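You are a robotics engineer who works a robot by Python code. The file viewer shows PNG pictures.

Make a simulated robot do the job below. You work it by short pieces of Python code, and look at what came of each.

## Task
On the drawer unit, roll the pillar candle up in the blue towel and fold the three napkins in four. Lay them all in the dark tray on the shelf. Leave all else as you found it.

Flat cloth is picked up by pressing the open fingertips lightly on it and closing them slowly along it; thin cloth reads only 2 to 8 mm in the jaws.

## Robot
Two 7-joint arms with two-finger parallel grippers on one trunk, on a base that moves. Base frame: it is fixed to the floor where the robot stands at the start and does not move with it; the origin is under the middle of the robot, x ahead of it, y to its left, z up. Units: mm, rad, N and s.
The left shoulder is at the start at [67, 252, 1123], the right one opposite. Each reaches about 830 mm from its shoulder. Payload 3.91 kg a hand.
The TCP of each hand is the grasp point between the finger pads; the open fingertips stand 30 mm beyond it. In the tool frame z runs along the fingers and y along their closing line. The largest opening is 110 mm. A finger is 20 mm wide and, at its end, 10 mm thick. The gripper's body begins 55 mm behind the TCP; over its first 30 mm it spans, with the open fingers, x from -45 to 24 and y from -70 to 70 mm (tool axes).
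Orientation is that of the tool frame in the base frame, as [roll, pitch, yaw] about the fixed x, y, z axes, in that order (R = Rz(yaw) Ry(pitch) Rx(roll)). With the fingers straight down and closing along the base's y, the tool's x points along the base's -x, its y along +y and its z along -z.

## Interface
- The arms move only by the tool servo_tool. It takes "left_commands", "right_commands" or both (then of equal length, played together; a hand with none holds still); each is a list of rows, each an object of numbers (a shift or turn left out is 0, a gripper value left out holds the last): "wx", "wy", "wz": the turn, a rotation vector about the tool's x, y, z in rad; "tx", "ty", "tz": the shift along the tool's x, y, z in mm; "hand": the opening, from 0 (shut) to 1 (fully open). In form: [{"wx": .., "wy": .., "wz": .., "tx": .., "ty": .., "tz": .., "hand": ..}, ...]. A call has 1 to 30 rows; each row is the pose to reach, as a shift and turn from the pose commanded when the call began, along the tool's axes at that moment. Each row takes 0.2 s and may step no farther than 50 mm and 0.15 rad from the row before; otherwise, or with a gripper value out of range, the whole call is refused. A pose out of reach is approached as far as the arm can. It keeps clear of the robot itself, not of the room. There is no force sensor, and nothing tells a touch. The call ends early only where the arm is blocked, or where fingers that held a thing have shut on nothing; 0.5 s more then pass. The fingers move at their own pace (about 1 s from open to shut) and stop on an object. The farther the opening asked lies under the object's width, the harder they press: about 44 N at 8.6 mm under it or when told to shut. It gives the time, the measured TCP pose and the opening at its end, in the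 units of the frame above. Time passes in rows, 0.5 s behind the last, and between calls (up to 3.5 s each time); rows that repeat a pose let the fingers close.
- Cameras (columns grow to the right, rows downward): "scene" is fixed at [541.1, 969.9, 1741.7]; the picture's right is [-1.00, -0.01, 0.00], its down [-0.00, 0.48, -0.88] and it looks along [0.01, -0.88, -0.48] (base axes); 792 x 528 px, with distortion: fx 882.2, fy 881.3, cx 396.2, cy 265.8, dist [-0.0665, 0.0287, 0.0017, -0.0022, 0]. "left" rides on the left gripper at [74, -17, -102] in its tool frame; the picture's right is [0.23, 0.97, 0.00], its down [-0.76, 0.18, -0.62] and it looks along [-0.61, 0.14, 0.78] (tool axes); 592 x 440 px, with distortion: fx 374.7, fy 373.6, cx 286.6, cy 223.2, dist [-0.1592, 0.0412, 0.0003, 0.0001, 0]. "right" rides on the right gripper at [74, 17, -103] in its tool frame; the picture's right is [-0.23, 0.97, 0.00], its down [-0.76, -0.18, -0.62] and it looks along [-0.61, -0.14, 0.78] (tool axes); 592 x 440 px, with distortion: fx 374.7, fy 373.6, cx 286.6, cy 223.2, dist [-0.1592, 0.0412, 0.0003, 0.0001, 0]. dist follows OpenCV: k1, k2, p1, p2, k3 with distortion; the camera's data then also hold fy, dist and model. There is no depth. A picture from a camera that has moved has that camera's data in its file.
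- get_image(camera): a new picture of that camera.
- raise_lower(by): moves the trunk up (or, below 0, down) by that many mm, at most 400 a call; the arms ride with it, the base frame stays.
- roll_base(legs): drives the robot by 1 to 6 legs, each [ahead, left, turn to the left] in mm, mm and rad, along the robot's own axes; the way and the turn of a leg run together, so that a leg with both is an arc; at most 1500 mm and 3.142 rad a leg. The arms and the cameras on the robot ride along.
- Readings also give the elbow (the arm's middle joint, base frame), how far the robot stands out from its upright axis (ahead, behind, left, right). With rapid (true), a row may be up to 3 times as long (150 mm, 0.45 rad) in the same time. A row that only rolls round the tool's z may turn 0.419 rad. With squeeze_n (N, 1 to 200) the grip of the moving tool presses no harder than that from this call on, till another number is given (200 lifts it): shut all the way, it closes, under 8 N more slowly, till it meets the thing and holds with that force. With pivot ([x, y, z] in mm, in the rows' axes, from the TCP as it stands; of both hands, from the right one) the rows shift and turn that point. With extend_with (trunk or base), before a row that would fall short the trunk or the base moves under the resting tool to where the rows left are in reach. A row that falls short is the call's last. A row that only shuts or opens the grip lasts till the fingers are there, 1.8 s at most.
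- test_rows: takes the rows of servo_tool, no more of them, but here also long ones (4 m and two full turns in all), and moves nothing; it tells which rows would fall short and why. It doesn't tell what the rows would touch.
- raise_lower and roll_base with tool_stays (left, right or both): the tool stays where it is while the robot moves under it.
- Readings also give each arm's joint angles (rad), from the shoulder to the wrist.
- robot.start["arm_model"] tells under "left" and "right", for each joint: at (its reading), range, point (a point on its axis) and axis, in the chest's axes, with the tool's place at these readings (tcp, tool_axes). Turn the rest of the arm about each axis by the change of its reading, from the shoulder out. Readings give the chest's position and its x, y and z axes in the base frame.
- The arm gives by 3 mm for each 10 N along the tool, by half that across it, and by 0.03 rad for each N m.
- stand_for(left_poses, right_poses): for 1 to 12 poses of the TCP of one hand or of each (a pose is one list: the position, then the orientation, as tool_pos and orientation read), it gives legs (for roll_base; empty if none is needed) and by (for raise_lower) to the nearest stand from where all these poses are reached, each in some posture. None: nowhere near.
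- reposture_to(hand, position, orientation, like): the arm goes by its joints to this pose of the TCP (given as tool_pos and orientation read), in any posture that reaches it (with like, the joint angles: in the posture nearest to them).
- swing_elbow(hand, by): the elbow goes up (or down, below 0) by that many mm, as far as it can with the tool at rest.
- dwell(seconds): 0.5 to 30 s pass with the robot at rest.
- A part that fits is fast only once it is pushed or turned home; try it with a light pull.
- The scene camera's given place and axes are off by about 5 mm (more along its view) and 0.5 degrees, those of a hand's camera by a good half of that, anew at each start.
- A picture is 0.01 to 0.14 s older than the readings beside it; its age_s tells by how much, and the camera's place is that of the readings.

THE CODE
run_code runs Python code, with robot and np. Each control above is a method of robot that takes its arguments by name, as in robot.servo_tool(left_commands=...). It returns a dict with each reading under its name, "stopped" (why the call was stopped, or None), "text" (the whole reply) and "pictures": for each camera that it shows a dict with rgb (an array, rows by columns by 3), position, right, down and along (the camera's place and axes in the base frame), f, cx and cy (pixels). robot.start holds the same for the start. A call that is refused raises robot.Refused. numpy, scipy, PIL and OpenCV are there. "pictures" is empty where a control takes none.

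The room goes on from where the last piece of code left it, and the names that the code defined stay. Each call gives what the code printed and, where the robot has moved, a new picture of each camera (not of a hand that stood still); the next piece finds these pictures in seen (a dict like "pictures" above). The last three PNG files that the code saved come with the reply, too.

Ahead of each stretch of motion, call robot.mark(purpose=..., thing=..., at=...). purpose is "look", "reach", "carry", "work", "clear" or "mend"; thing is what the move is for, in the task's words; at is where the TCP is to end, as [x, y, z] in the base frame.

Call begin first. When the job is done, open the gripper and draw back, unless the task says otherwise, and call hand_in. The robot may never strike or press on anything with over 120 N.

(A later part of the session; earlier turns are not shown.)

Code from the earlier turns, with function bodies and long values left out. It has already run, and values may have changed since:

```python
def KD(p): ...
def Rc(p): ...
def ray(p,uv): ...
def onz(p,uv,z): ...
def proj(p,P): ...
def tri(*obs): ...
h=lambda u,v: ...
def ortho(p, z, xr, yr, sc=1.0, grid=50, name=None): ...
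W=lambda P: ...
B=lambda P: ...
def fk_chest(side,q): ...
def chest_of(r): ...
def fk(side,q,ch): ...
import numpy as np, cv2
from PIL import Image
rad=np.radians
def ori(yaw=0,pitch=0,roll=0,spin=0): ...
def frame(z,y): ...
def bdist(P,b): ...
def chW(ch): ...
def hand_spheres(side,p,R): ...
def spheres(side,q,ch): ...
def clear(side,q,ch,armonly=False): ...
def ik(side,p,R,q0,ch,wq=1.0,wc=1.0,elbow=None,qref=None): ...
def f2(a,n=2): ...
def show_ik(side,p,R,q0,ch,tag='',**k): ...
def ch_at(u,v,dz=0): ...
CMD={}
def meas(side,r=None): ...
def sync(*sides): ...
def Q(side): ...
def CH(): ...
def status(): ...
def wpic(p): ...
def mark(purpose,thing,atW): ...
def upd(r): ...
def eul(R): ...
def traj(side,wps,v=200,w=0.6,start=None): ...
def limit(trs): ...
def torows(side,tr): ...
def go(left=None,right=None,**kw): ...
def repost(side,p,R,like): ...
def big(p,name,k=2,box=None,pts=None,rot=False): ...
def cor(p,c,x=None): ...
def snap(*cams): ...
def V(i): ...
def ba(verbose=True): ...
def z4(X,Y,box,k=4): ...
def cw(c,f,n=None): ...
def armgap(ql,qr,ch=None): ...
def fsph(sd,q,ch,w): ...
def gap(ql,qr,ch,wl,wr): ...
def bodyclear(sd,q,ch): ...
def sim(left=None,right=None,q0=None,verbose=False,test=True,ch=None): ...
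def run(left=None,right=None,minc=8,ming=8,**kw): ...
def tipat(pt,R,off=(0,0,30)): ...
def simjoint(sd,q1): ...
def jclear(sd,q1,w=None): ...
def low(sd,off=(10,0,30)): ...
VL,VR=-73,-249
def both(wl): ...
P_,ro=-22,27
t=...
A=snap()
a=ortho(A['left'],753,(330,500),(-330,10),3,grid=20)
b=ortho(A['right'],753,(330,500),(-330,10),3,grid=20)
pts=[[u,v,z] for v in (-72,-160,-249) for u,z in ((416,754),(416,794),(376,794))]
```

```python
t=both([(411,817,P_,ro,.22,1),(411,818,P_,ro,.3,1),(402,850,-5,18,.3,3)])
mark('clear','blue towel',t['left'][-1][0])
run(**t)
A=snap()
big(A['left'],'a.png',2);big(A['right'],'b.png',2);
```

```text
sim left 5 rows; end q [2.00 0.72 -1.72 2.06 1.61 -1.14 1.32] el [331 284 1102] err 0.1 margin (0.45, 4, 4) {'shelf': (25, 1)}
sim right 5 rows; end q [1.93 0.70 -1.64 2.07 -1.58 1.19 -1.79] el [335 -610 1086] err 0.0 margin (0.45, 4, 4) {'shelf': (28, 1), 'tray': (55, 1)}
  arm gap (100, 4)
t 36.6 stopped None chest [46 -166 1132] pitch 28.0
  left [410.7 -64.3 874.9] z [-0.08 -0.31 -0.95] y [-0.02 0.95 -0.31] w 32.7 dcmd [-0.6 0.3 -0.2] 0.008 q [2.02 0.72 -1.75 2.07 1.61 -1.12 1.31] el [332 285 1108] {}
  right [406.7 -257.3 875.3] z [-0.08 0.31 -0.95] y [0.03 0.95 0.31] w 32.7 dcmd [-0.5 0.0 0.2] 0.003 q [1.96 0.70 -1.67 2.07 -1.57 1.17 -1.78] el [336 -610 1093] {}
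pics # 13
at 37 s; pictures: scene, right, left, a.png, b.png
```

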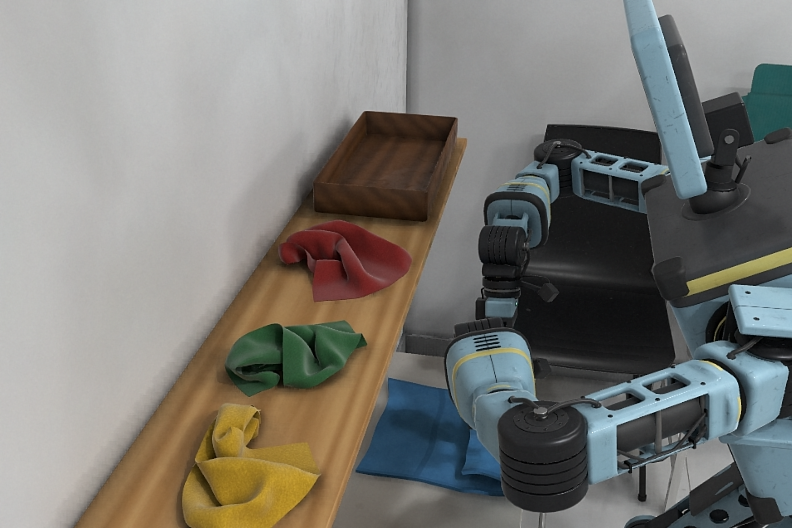

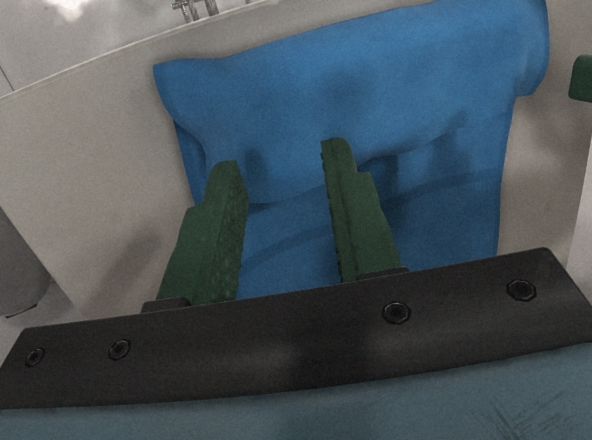

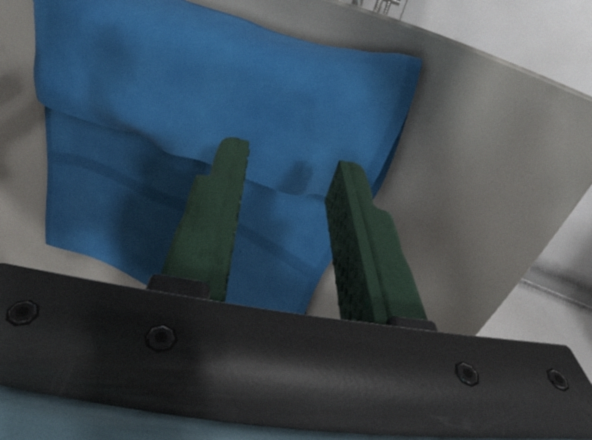

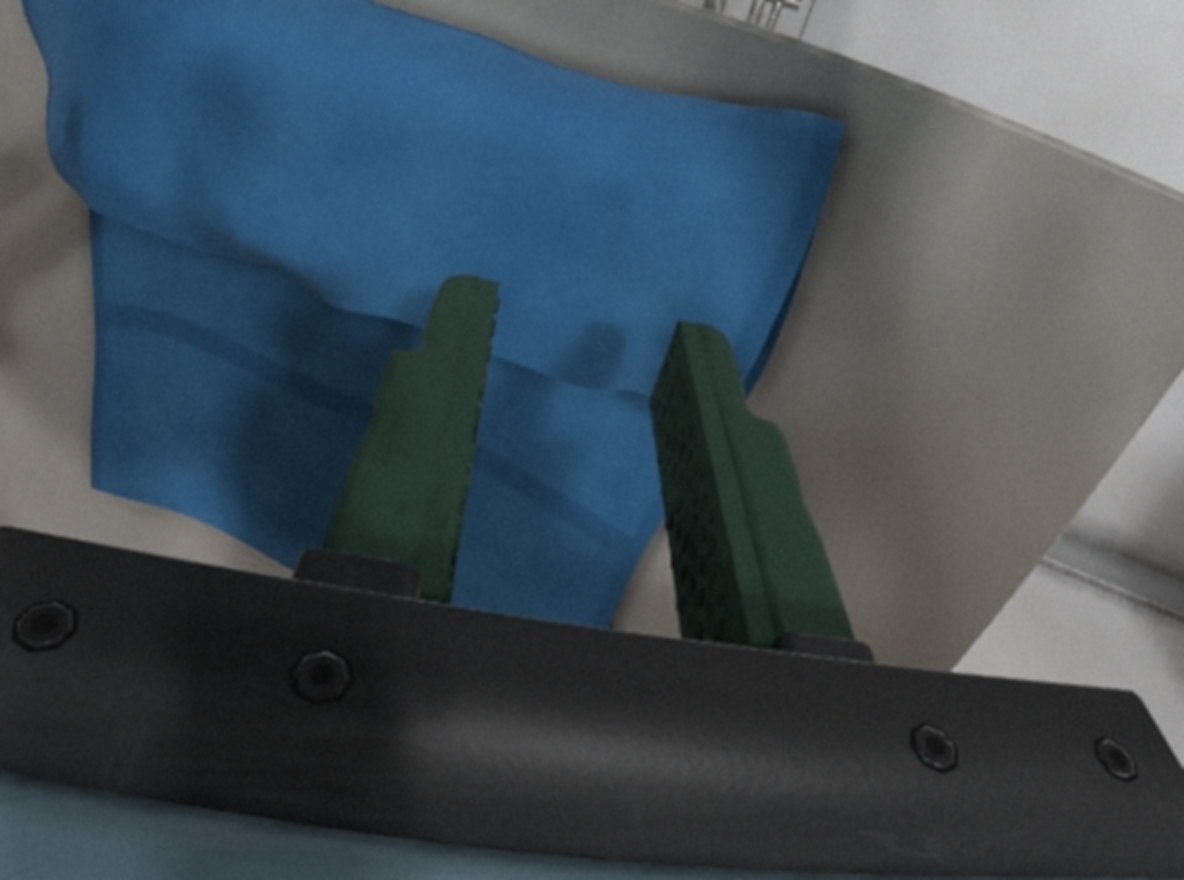

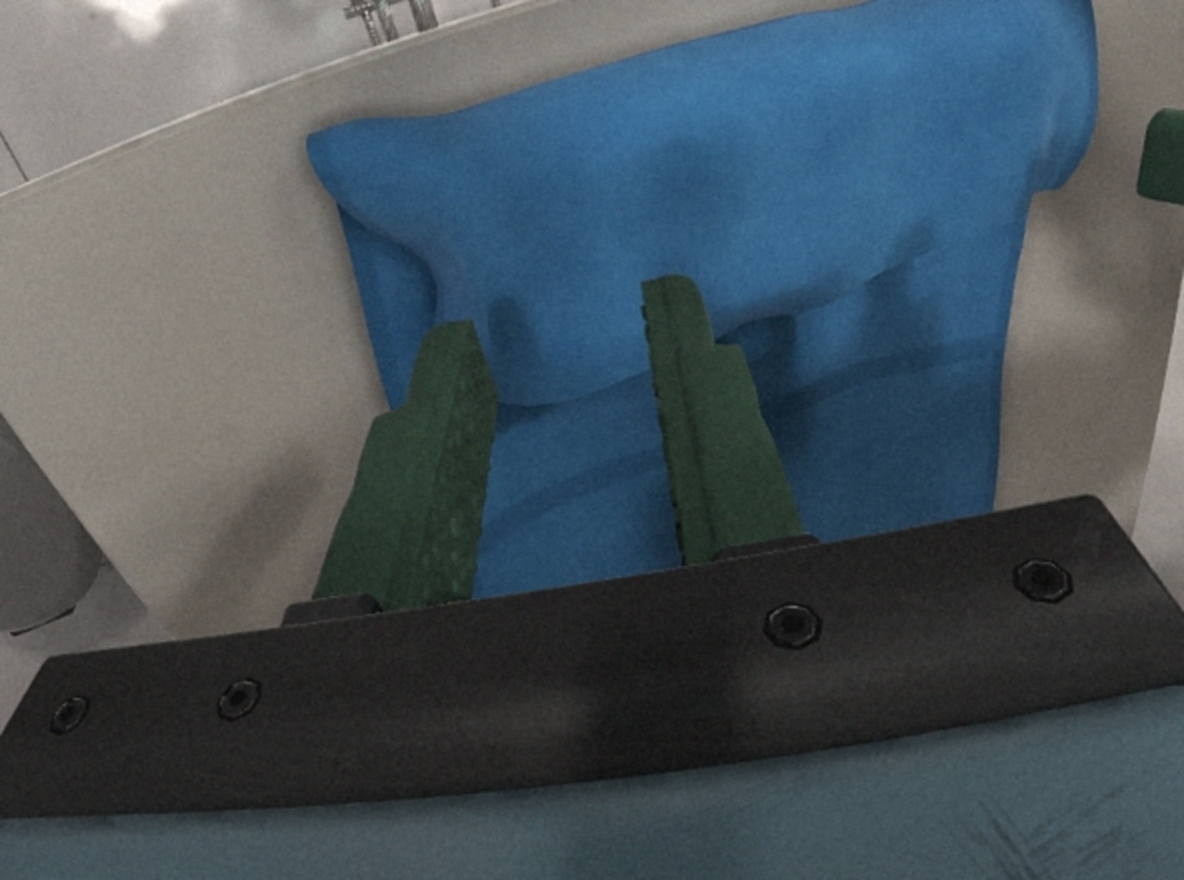

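```python
a=ortho(A['left'],798,(330,520),(-330,10),3,grid=20); b=ortho(A['right'],798,(330,520),(-330,10),3,grid=20)
Image.fromarray(np.vstack([a,b])).save('a.png')
a=ortho(A['left'],775,(330,520),(-330,10),3,grid=20); b=ortho(A['right'],775,(330,520),(-330,10),3,grid=20)
Image.fromarray(np.vstack([a,b])).save('b.png')
pts=[[u,v,z] for v in (-72,) for u,z in ((416,754),(416,794),(376,794),(376,754))]
big(A['scene'],'c.png',8,(410,400,560,528),pts=pts);
```

```text
at 37 s; pictures: a.png, b.png, c.png
```

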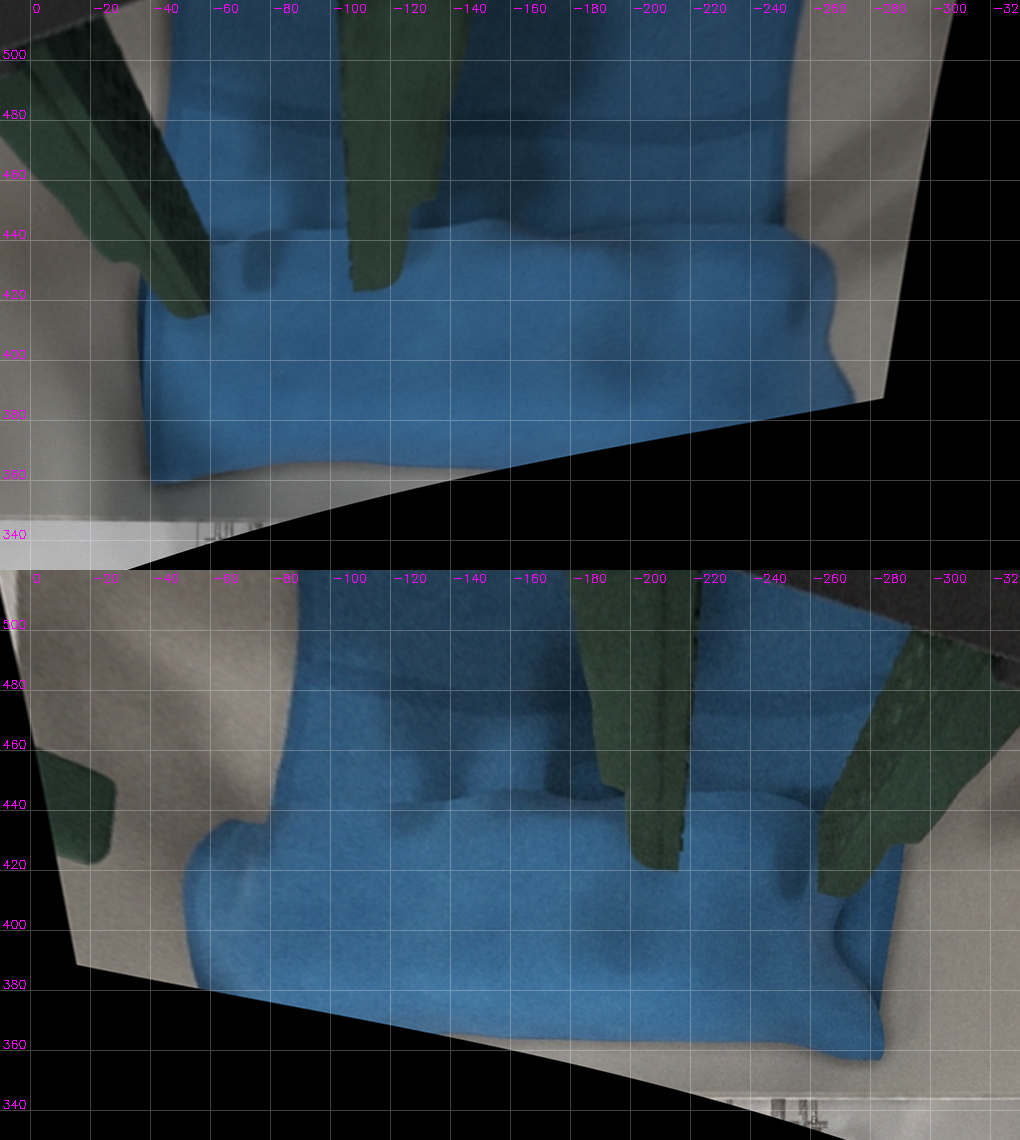

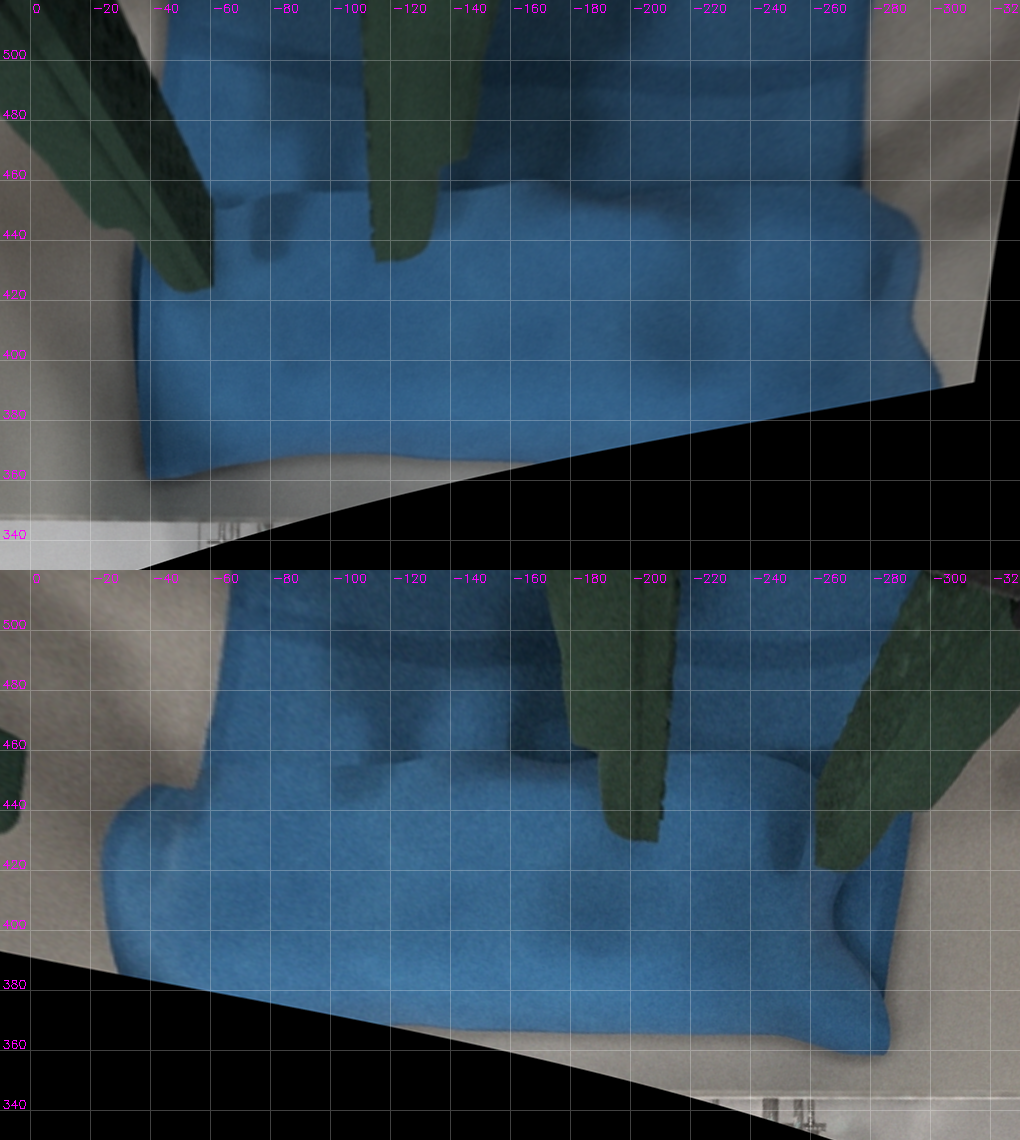

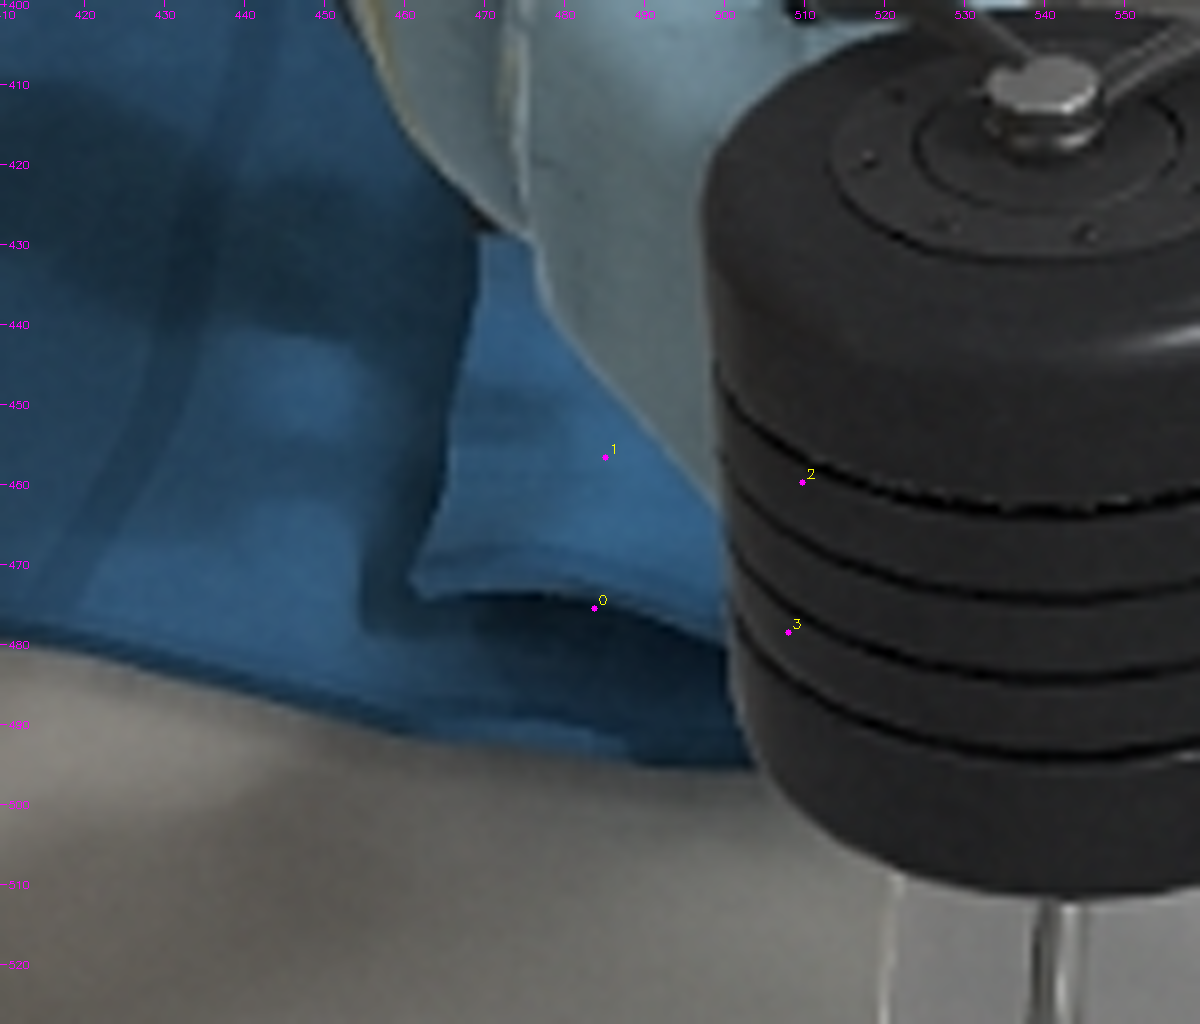

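```python
def stroke(pu,hgt,d,pitch,v=-161,pz=753,thmax=62,lead=True,nxt=None):
    R=ori(0,pitch); T=lambda u,z: tipat([pu+u,v,pz+z],R,(10,0,30)); w=[]
    if lead: w+=[(T(-d,hgt+8),R,1,None)]
    w+=[(T(-d,hgt),R,1,2)]
    for th in np.linspace(0,thmax,6)[1:]:
        a=rad(th); w.append((T(-d*np.cos(a)+hgt*np.sin(a),d*np.sin(a)+hgt*np.cos(a)),R,1,1))
    w+=[(T(hgt+2,hgt-9),R,1,1),(T(hgt+8,hgt+8),R,1,1),(T(hgt-6,hgt+18),R,1,1)]
    return [x[:3] if x[3] is None else x for x in w]
tl=traj('left',stroke(416,41.5,15,20))
tr_=traj('right',[([420,-345,860],ori(40,10,10),.9,5),([455,-380,850],ori(90,20),.9,7)])
print(len(tl),len(tr_))
sim(left=[tuple(CMD['left'])]*2+tl,right=tr_)
```

```text
15 12
sim left 22 rows; end q [2.07 0.23 -1.89 1.91 1.12 -1.33 1.80] el [394 133 1117] err 0.0 margin (0.43, 4, 5) {'shelf': (59, 0)}
sim right 22 rows; end q [2.53 0.68 -2.56 2.20 -1.96 0.50 -2.99] el [316 -614 1221] err 64.9 margin (0.01, 7, 12) {'shelf': (63, 0)}
  arm gap (77, 11)
right hand would fall short: row 13, 14, 15, 16, 17, 18, 19, 20, 21, 22 (row 13: joint 7 at its end (1 is at the shoulder); short by 6.0 mm and 0.087 rad; another posture of the arm reaches the last pose; with extend_with the robot looks for a place from which the rows are in reach)
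at 38 s; pictures: scene
```

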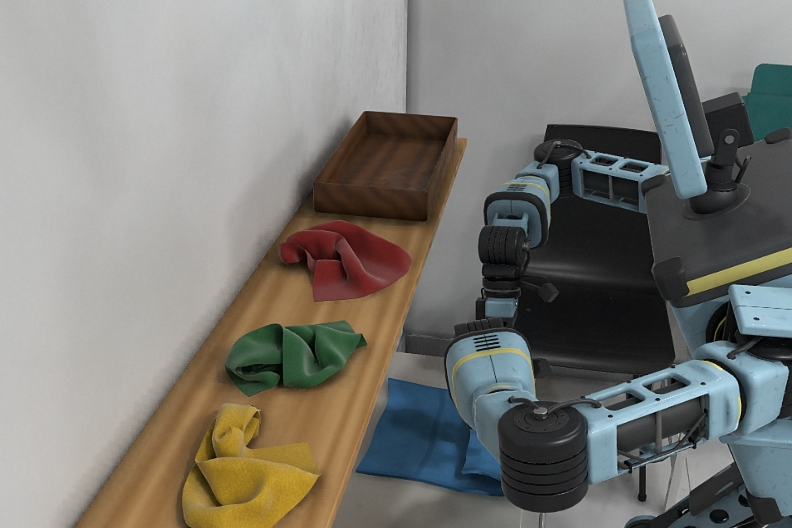

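```python
def allstrokes(sd,pitches):
    w=[]
    for pu,hg,pt in zip((416,458,504,550,596),(41.5,45,46,46,50),pitches): w+=stroke(pu,hg,15,pt)
    return traj(sd,w)
away=traj('left',[([400,60,900],ori(-30,10,-10),.6,6)])
for ez in (None,1000,920):
    q0={'left':Q('left'),'right':Q('right') if ez is None else ik('right',*CMD['right'][:2],Q('right'),CH(),wq=.1,elbow=ez)[0]}
    for ps in ((20,20,30,40,45),):
        print(ez,ps); sim(left=away,right=allstrokes('right',ps),q0=q0)
```

```text
None (20, 20, 30, 40, 45)
sim left 61 rows; end q [2.12 1.11 -1.77 2.26 1.54 -1.20 0.60] el [238 371 1126] err 0.0 margin (0.25, 4, 5) {'shelf': (67, 0)}
sim right 61 rows; end q [2.01 0.13 -1.93 1.45 -2.43 1.15 -1.46] el [397 -433 1095] err 0.1 margin (0.34, 5, 52) {'shelf': (-2, 59), 'unit': (70, 57), 'tray': (53, 59)}
  arm gap (65, 2)
1000 (20, 20, 30, 40, 45)
sim left 61 rows; end q [2.12 1.11 -1.77 2.26 1.54 -1.20 0.60] el [238 371 1126] err 0.0 margin (0.25, 4, 5) {'shelf': (67, 0)}
sim right 61 rows; end q [1.89 0.16 -1.76 1.45 -2.53 1.23 -1.57] el [391 -443 1059] err 0.1 margin (0.22, 5, 51) {'shelf': (7, 59), 'unit': (70, 57), 'tray': (60, 59)}
  arm gap (65, 2)
920 (20, 20, 30, 40, 45)
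sim left 61 rows; end q [2.12 1.11 -1.77 2.26 1.54 -1.20 0.60] el [238 371 1126] err 0.0 margin (0.25, 4, 5) {'shelf': (67, 0)}
sim right 61 rows; end q [1.88 0.16 -1.76 1.45 -2.54 1.24 -1.58] el [391 -443 1058] err 0.1 margin (0.17, 6, 4) {'shelf': (7, 59), 'unit': (70, 57), 'tray': (60, 59)}
  arm gap (65, 2)
at 38 s; pictures: none, as the robot has not moved
```

```python
away=traj('left',[([405,40,980],ori(-10,10,-10),.4,4),([450,110,1170],ori(-10,25,0),.4,6)])
tr=traj('right',[(tipat([401,-190,822],ori(0,15,4),(10,0,30)),ori(0,15,4),.9,4)]+stroke(416,41.5,15,20))
mark('work','blue towel',tr[-1][0])
run(left=away,right=tr)
A=snap('scene','right')
big(A['right'],'a.png',2); big(A['scene'],'c.png',6,(350,350,560,528));
```

```text
sim left 15 rows; end q [2.60 1.07 -1.48 2.07 1.75 -1.65 0.85] el [220 364 1220] err 0.0 margin (0.21, 4, 4) {'shelf': (77, 0)}
sim right 15 rows; end q [2.01 0.21 -1.82 1.89 -2.06 1.40 -1.37] el [394 -460 1097] err 0.1 margin (0.39, 4, 2) {'shelf': (59, 13)}
  arm gap (117, 0)
t 41.5 stopped None chest [46 -166 1133] pitch 28.0
  left [450.8 110.4 1168.9] z [0.42 -0.07 -0.91] y [0.17 0.98 -0.00] w 43.6 dcmd [0.8 0.4 -1.1] 0.002 q [2.60 1.08 -1.49 2.07 1.75 -1.64 0.85] el [220 365 1221] {}
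  right [450.7 -160.7 844.2] z [0.34 -0.00 -0.94] y [0.00 1.00 0.00] w 109.6 dcmd [0.1 0.3 0.1] 0.006 q [2.00 0.21 -1.82 1.89 -2.05 1.40 -1.37] el [394 -460 1098] {}
pics # 14
at 42 s; pictures: scene, right, left, a.png, c.png
```

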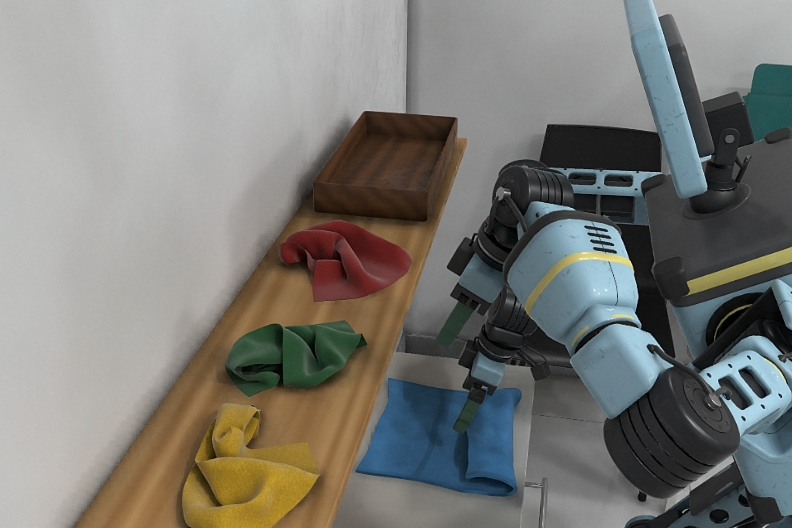

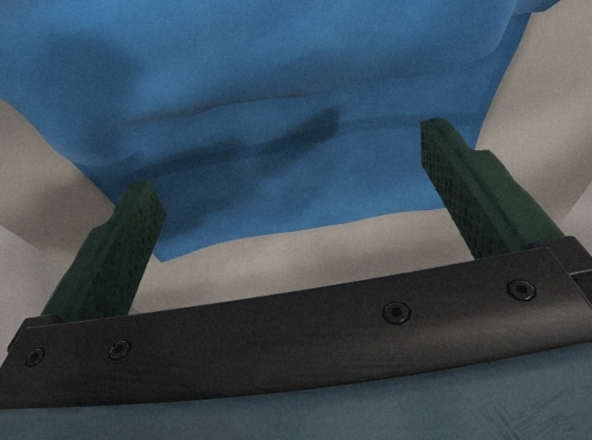

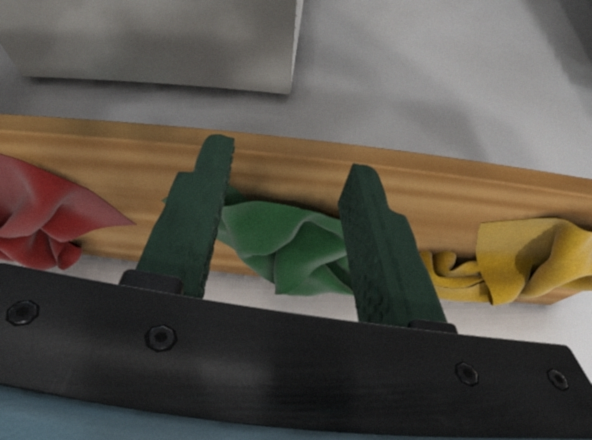

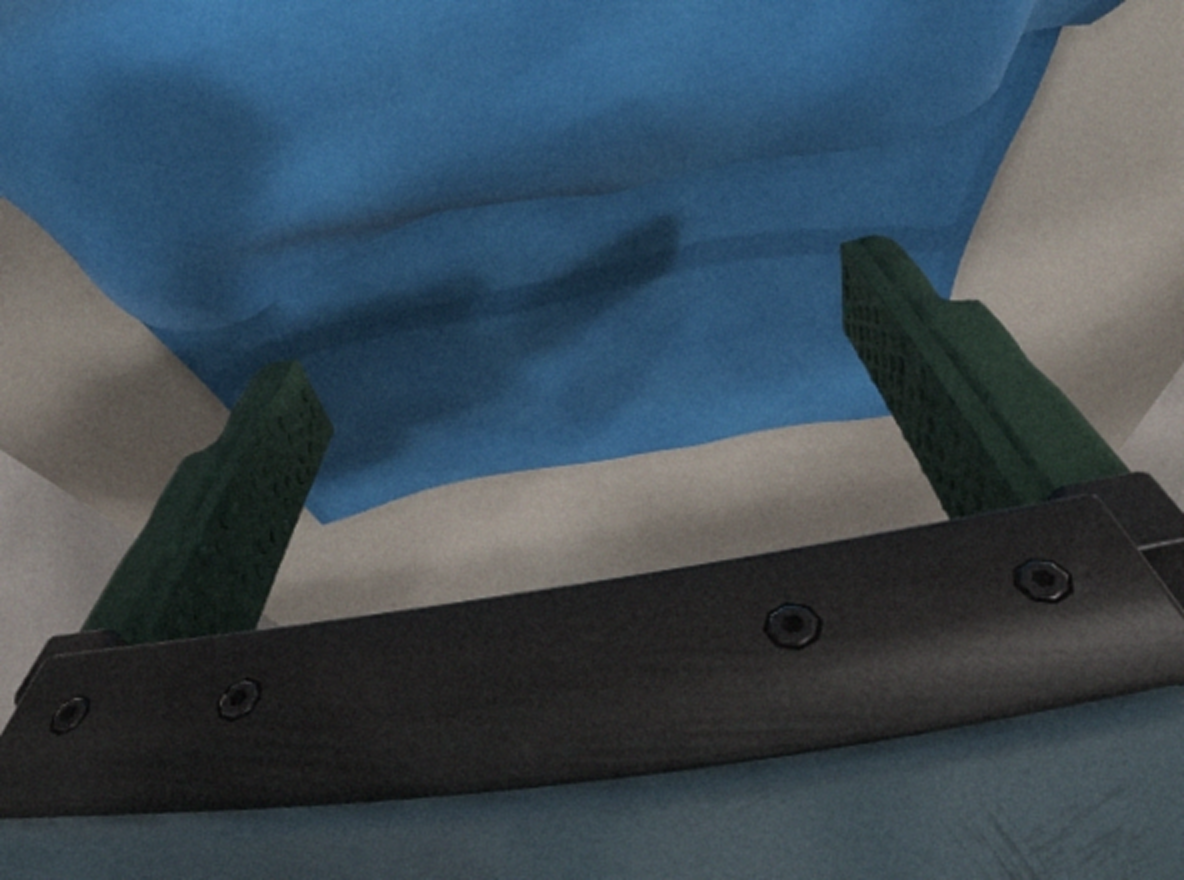

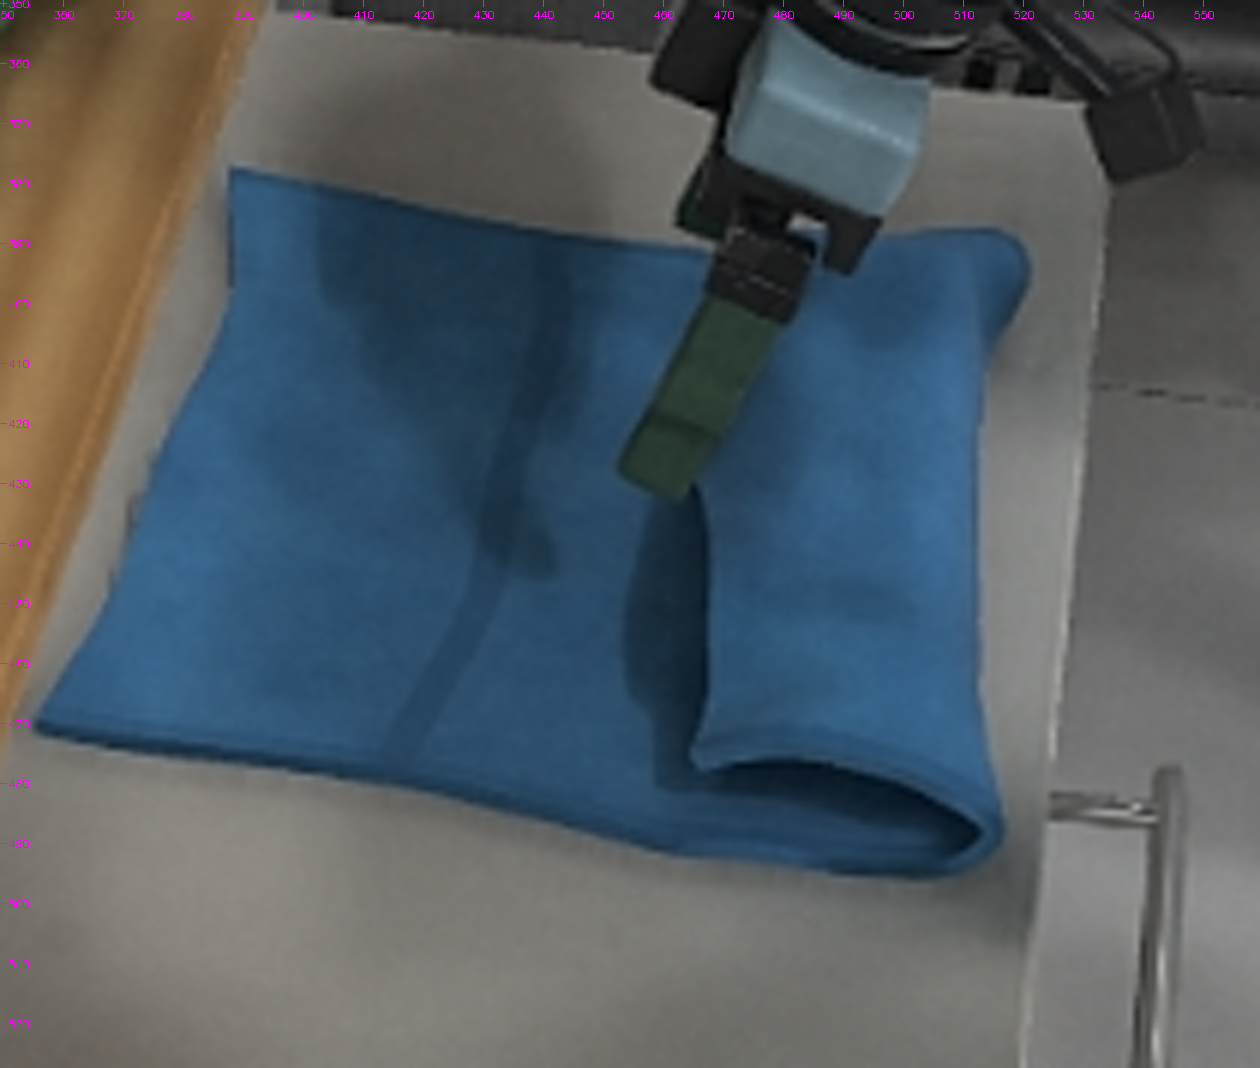

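```python
def pushpts(pu,a,ths,pitch,v=-161,pz=753,h0=26,h1=32,pen=1.0):
    """finger poses that tip the roll about (pu,pz); a = distance of the pushed face from the pivot"""
    R=ori(0,pitch); out=[]
    for th in ths:
        t=rad(th); hh=h0+(h1-h0)*min(1,th/60); aa=a-pen
        c=np.array([pu-aa*np.cos(t)+hh*np.sin(t),v,pz+aa*np.sin(t)+hh*np.cos(t)])
        n=np.array([-np.cos(t),0,np.sin(t)])
        p=tipat(c,R,(-10,0,30)); dl=((p+R@[10,0,30])-c)@n
        if dl<0: p=p-n*dl
        out.append((p,R,1,1))
    return out
Rq=ori(0,30)
w=[(tipat([400,-161,828],Rq,(-10,0,30)),ori(0,26),1,2),(tipat([362,-161,808],Rq,(-10,0,30)),Rq,1,2),(tipat([359,-161,781],Rq,(-10,0,30)),Rq,1,2)]+pushpts(416,44.5,[0,9,18,27,36],30)
tr=traj('right',w)
mark('mend','blue towel',tr[-1][0])
run(right=tr)
A=snap('scene','right')
big(A['right'],'a.png',2); big(A['scene'],'c.png',6,(350,350,560,528));
```

```text
sim right 11 rows; end q [1.96 0.13 -1.95 2.13 -2.33 1.57 -1.01] el [395 -432 1080] err 0.1 margin (0.3, 4, 3) {'shelf': (75, 2), 'body': (65, 3)}
  arm gap (239, 0)
t 44.2 stopped None chest [46 -166 1132] pitch 28.0
  left [450.5 110.3 1169.1] z [0.42 -0.07 -0.91] y [0.17 0.98 -0.00] w 43.6 dcmd [0.5 0.3 -0.9] 0.002 q [2.60 1.08 -1.48 2.07 1.75 -1.65 0.85] el [220 365 1220] {}
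  right [375.3 -160.9 823.9] z [0.50 -0.00 -0.87] y [0.00 1.00 0.00] w 109.6 dcmd [0.8 0.1 0.4] 0.006 q [1.98 0.12 -1.96 2.13 -2.31 1.55 -1.00] el [396 -431 1086] {}
pics # 15
at 44 s; pictures: scene, right, a.png, c.png
```

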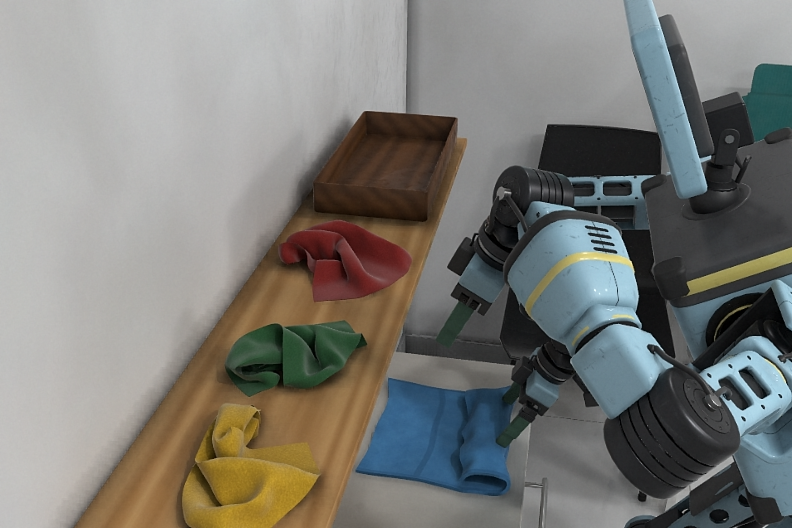

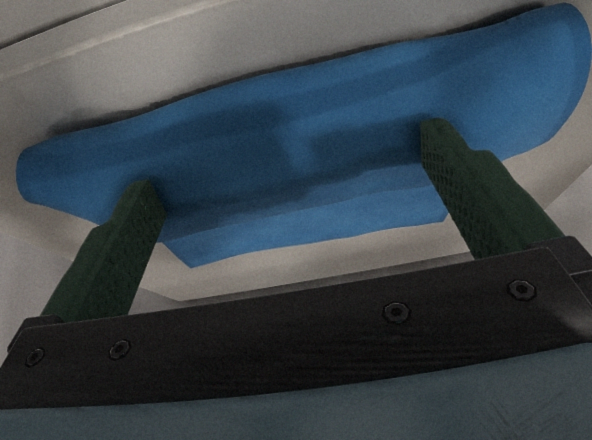

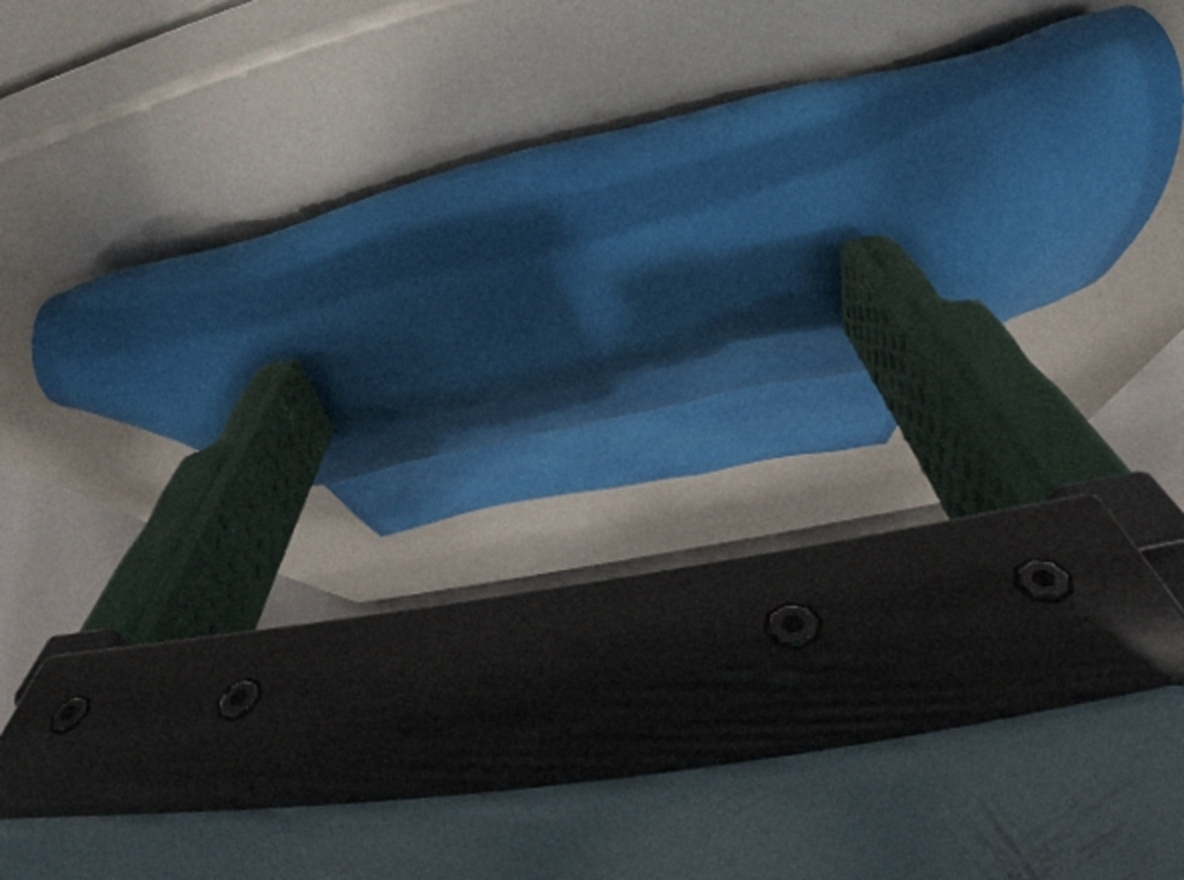

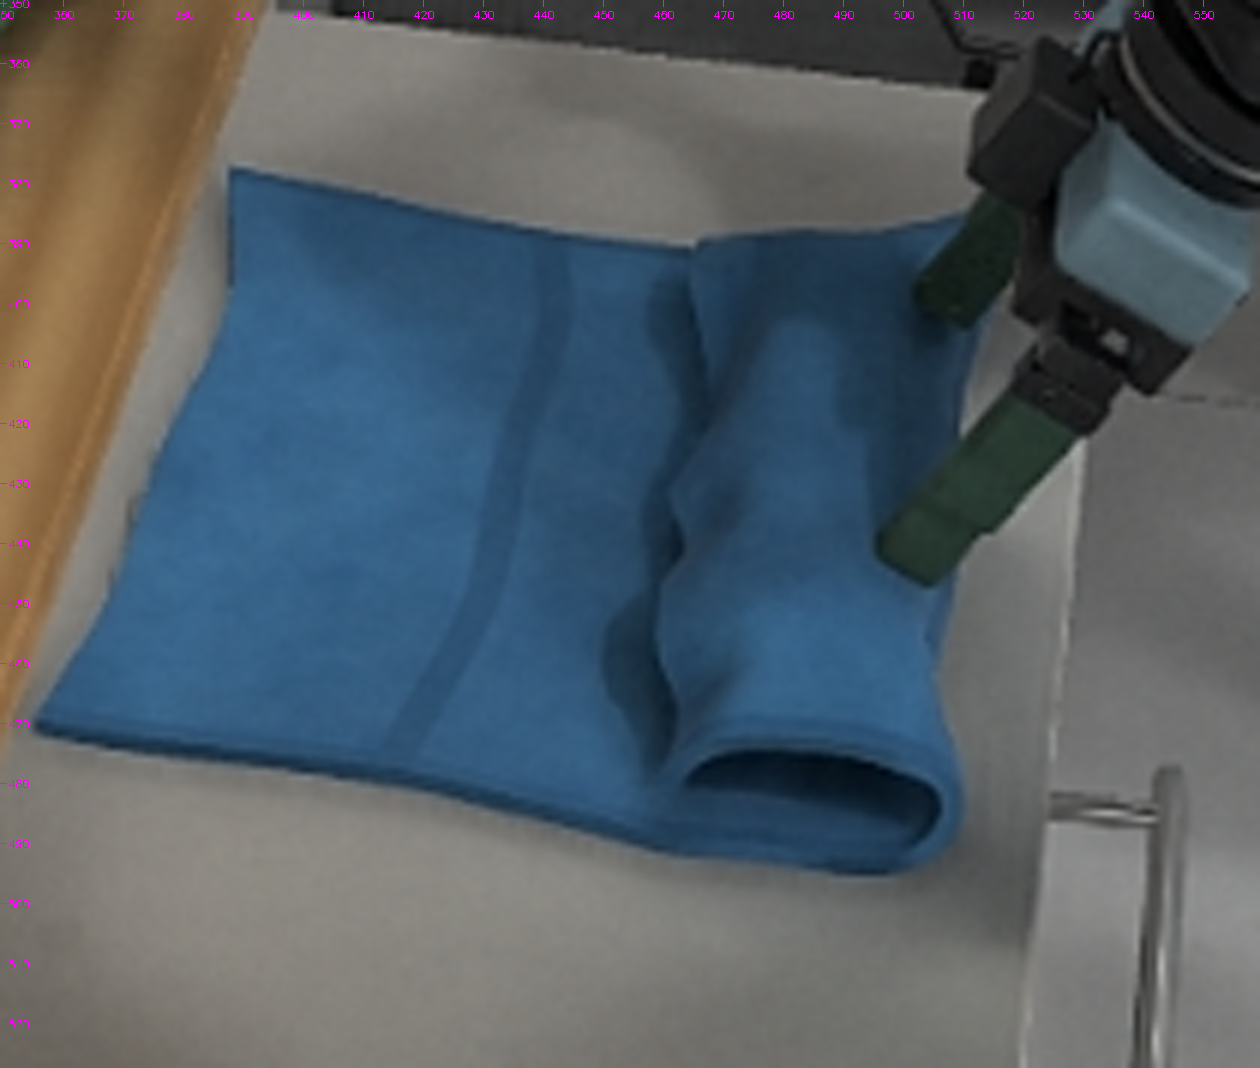

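```python
tr=traj('right',pushpts(416,44.5,[46,57,68,79,90],30))
mark('work','blue towel',tr[-1][0])
run(right=tr); print(low('right'))
A=snap('scene','right')
big(A['right'],'a.png',2); big(A['scene'],'c.png',6,(350,350,560,528));
```

```text
sim right 5 rows; end q [2.01 0.16 -1.95 2.02 -2.28 1.45 -1.13] el [396 -444 1096] err 0.0 margin (0.4, 4, 0) {'shelf': (75, 0)}
  arm gap (256, 4)
t 46.0 stopped None chest [46 -166 1132] pitch 28.0
  left [450.4 110.4 1169.1] z [0.42 -0.07 -0.91] y [0.17 0.98 -0.00] w 43.6 dcmd [0.4 0.4 -0.9] 0.002 q [2.60 1.08 -1.48 2.07 1.75 -1.65 0.85] el [220 365 1220] {}
  right [424.3 -160.7 827.5] z [0.50 -0.00 -0.87] y [0.00 1.00 -0.00] w 109.6 dcmd [-0.1 0.3 0.0] 0.004 q [2.01 0.16 -1.95 2.02 -2.28 1.45 -1.13] el [396 -444 1096] {}
[ 430.5 -160.8  796.5]
pics # 16
at 46 s; pictures: scene, right, a.png, c.png
```

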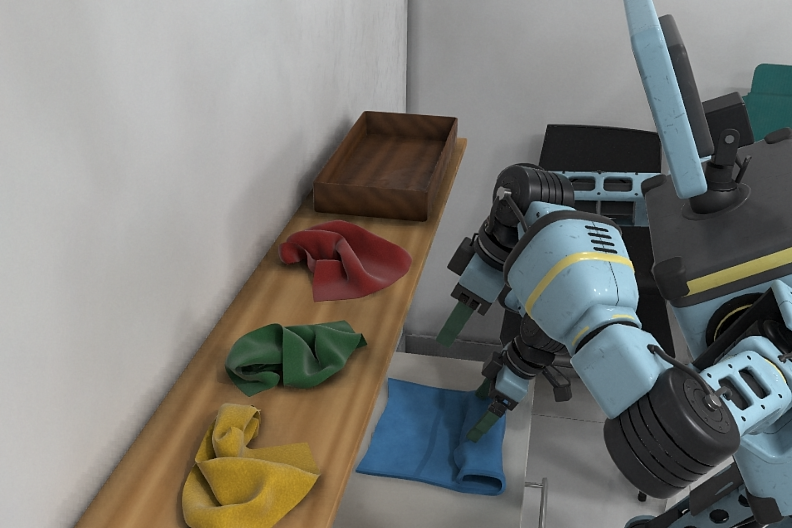

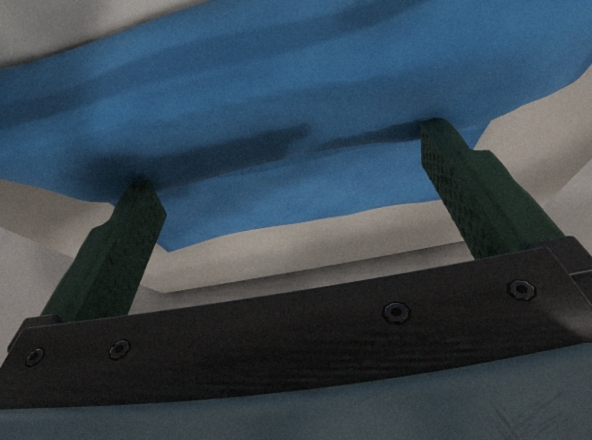

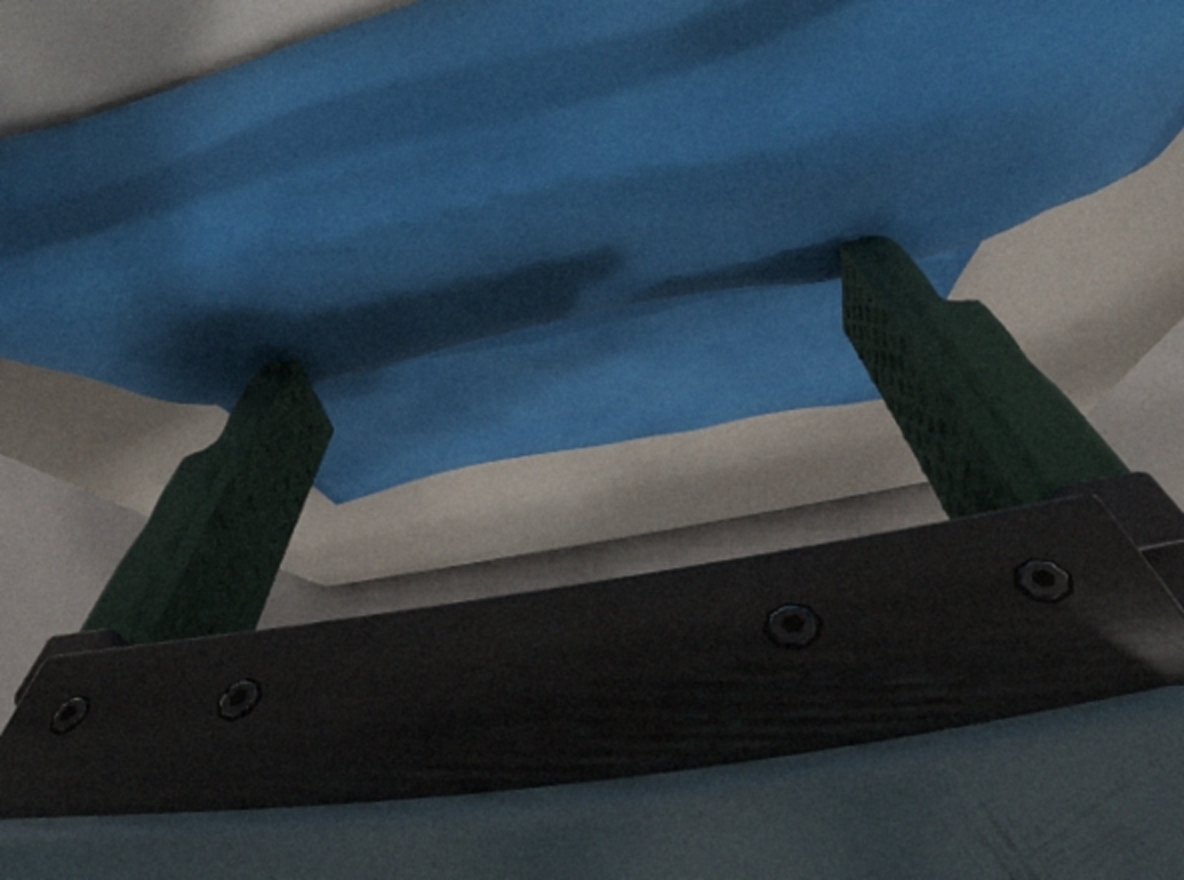

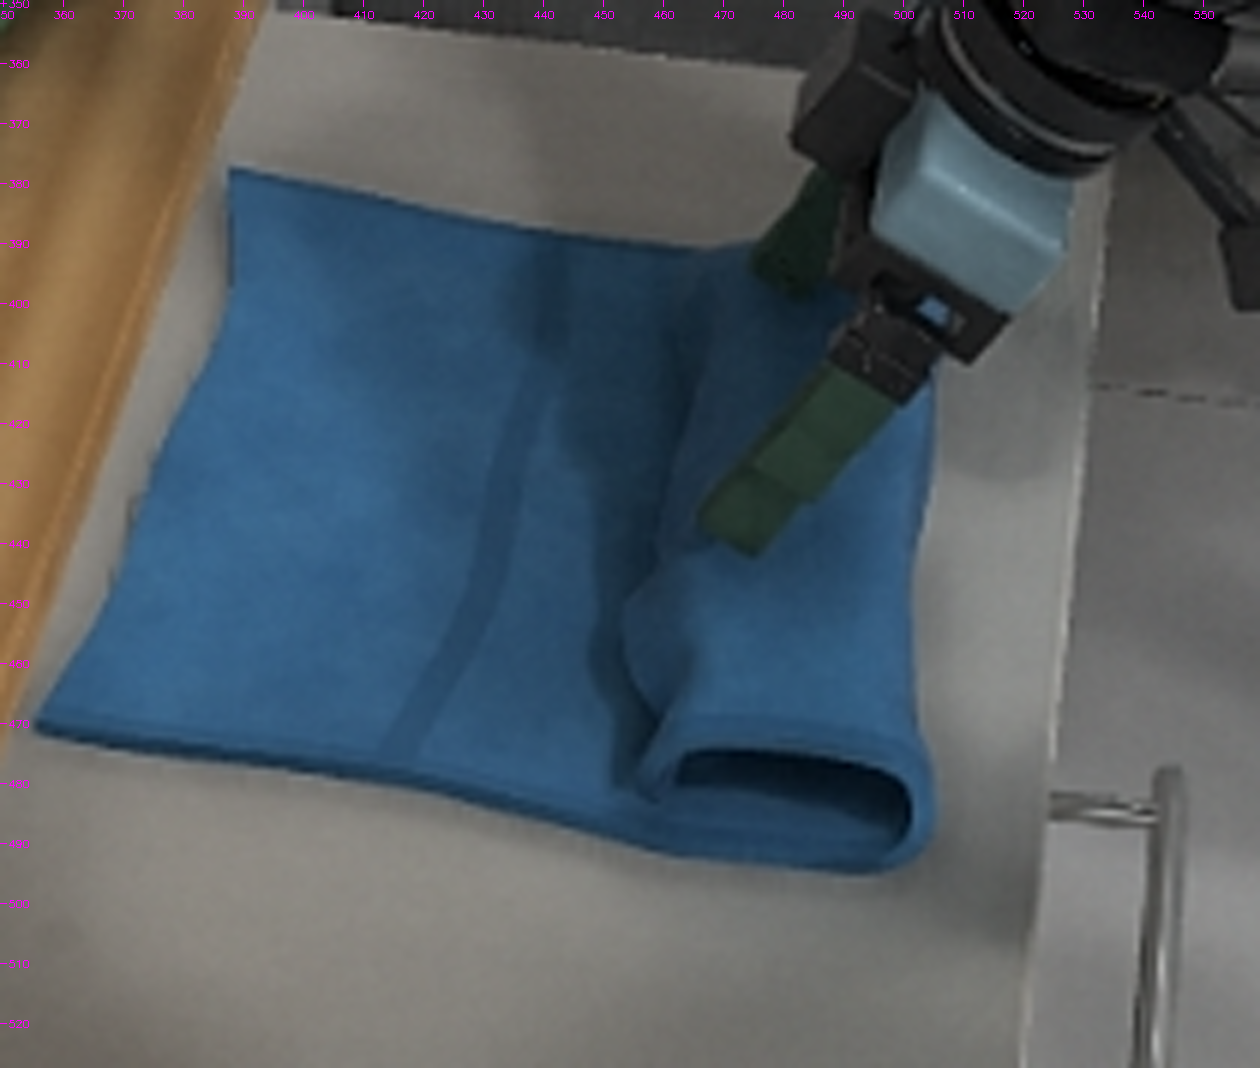

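```python
def onu(p,uv,u,ax=0):
    d=ray(p,uv); o=np.array(p['position'],float)
    return o+d*((u-o[ax])/d[...,ax])[...,None]
c=A['right']; print(c['position'])
for nm,uv in (('stripe',h(520,62)),('near outline',h(380,5)),('top outline',h(620,310))):
    print(nm,[f2(onz(c,uv,z),0) for z in (755,775,790,800)])
c=V(15)['right']; print(c['position'])
for nm,uv in (('stripe',h(620,180)),('near outline',h(580,130)),('top outline',h(620,408))):
    print(nm,[f2(onz(c,uv,z),0) for z in (755,775,790,800,812)])
def endview(p,v,ur=(350,520),zr=(735,830),sc=6):
    us=np.arange(ur[1],ur[0],-1/sc); zs=np.arange(zr[1],zr[0],-1/sc); U,Z=np.meshgrid(us,zs)
    uv=proj(p,np.c_[U.ravel(),np.full(U.size,v),Z.ravel()]).astype(np.float32).reshape(U.shape+(2,))
    im=cv2.remap(np.ascontiguousarray(p['rgb']),uv[...,0],uv[...,1],cv2.INTER_CUBIC)
    im=np.clip(255*(im/255.)**.7,0,255).astype(np.uint8)
    for u in range(int(np.ceil(ur[0]/20)*20),ur[1],20): X=int((ur[1]-u)*sc); cv2.line(im,(X,0),(X,im.shape[0]),(200,200,200),1); cv2.putText(im,str(u),(X+2,12),0,.4,(255,0,255),1)
    for z in range(int(np.ceil(zr[0]/20)*20),zr[1],20): Y=int((zr[1]-z)*sc); cv2.line(im,(0,Y),(im.shape[1],Y),(200,200,200),1); cv2.putText(im,str(z),(2,Y-2),0,.4,(255,0,255),1)
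    return im
Image.fromarray(np.vstack([endview(V(i)['scene'],-31,sc=4.5) for i in (14,15,16)])).save('a.png')
```

```text
[ 309.3 -141.1  878.6]
stripe ['[409 -158 755]', '[393 -155 775]', '[381 -153 790]', '[373 -152 800]']
near outline ['[389 -179 755]', '[376 -172 775]', '[366 -168 790]', '[360 -165 800]']
top outline ['[507 -153 755]', '[475 -151 775]', '[451 -150 790]', '[435 -149 800]']
[ 260.4 -141.4  875. ]
stripe ['[397 -144 755]', '[374 -144 775]', '[357 -143 790]', '[346 -143 800]', '[332 -143 812]']
near outline ['[378 -150 755]', '[359 -149 775]', '[344 -148 790]', '[334 -147 800]', '[322 -146 812]']
top outline ['[522 -163 755]', '[478 -159 775]', '[445 -157 790]', '[424 -155 800]', '[398 -153 812]']
at 46 s; pictures: a.png
```

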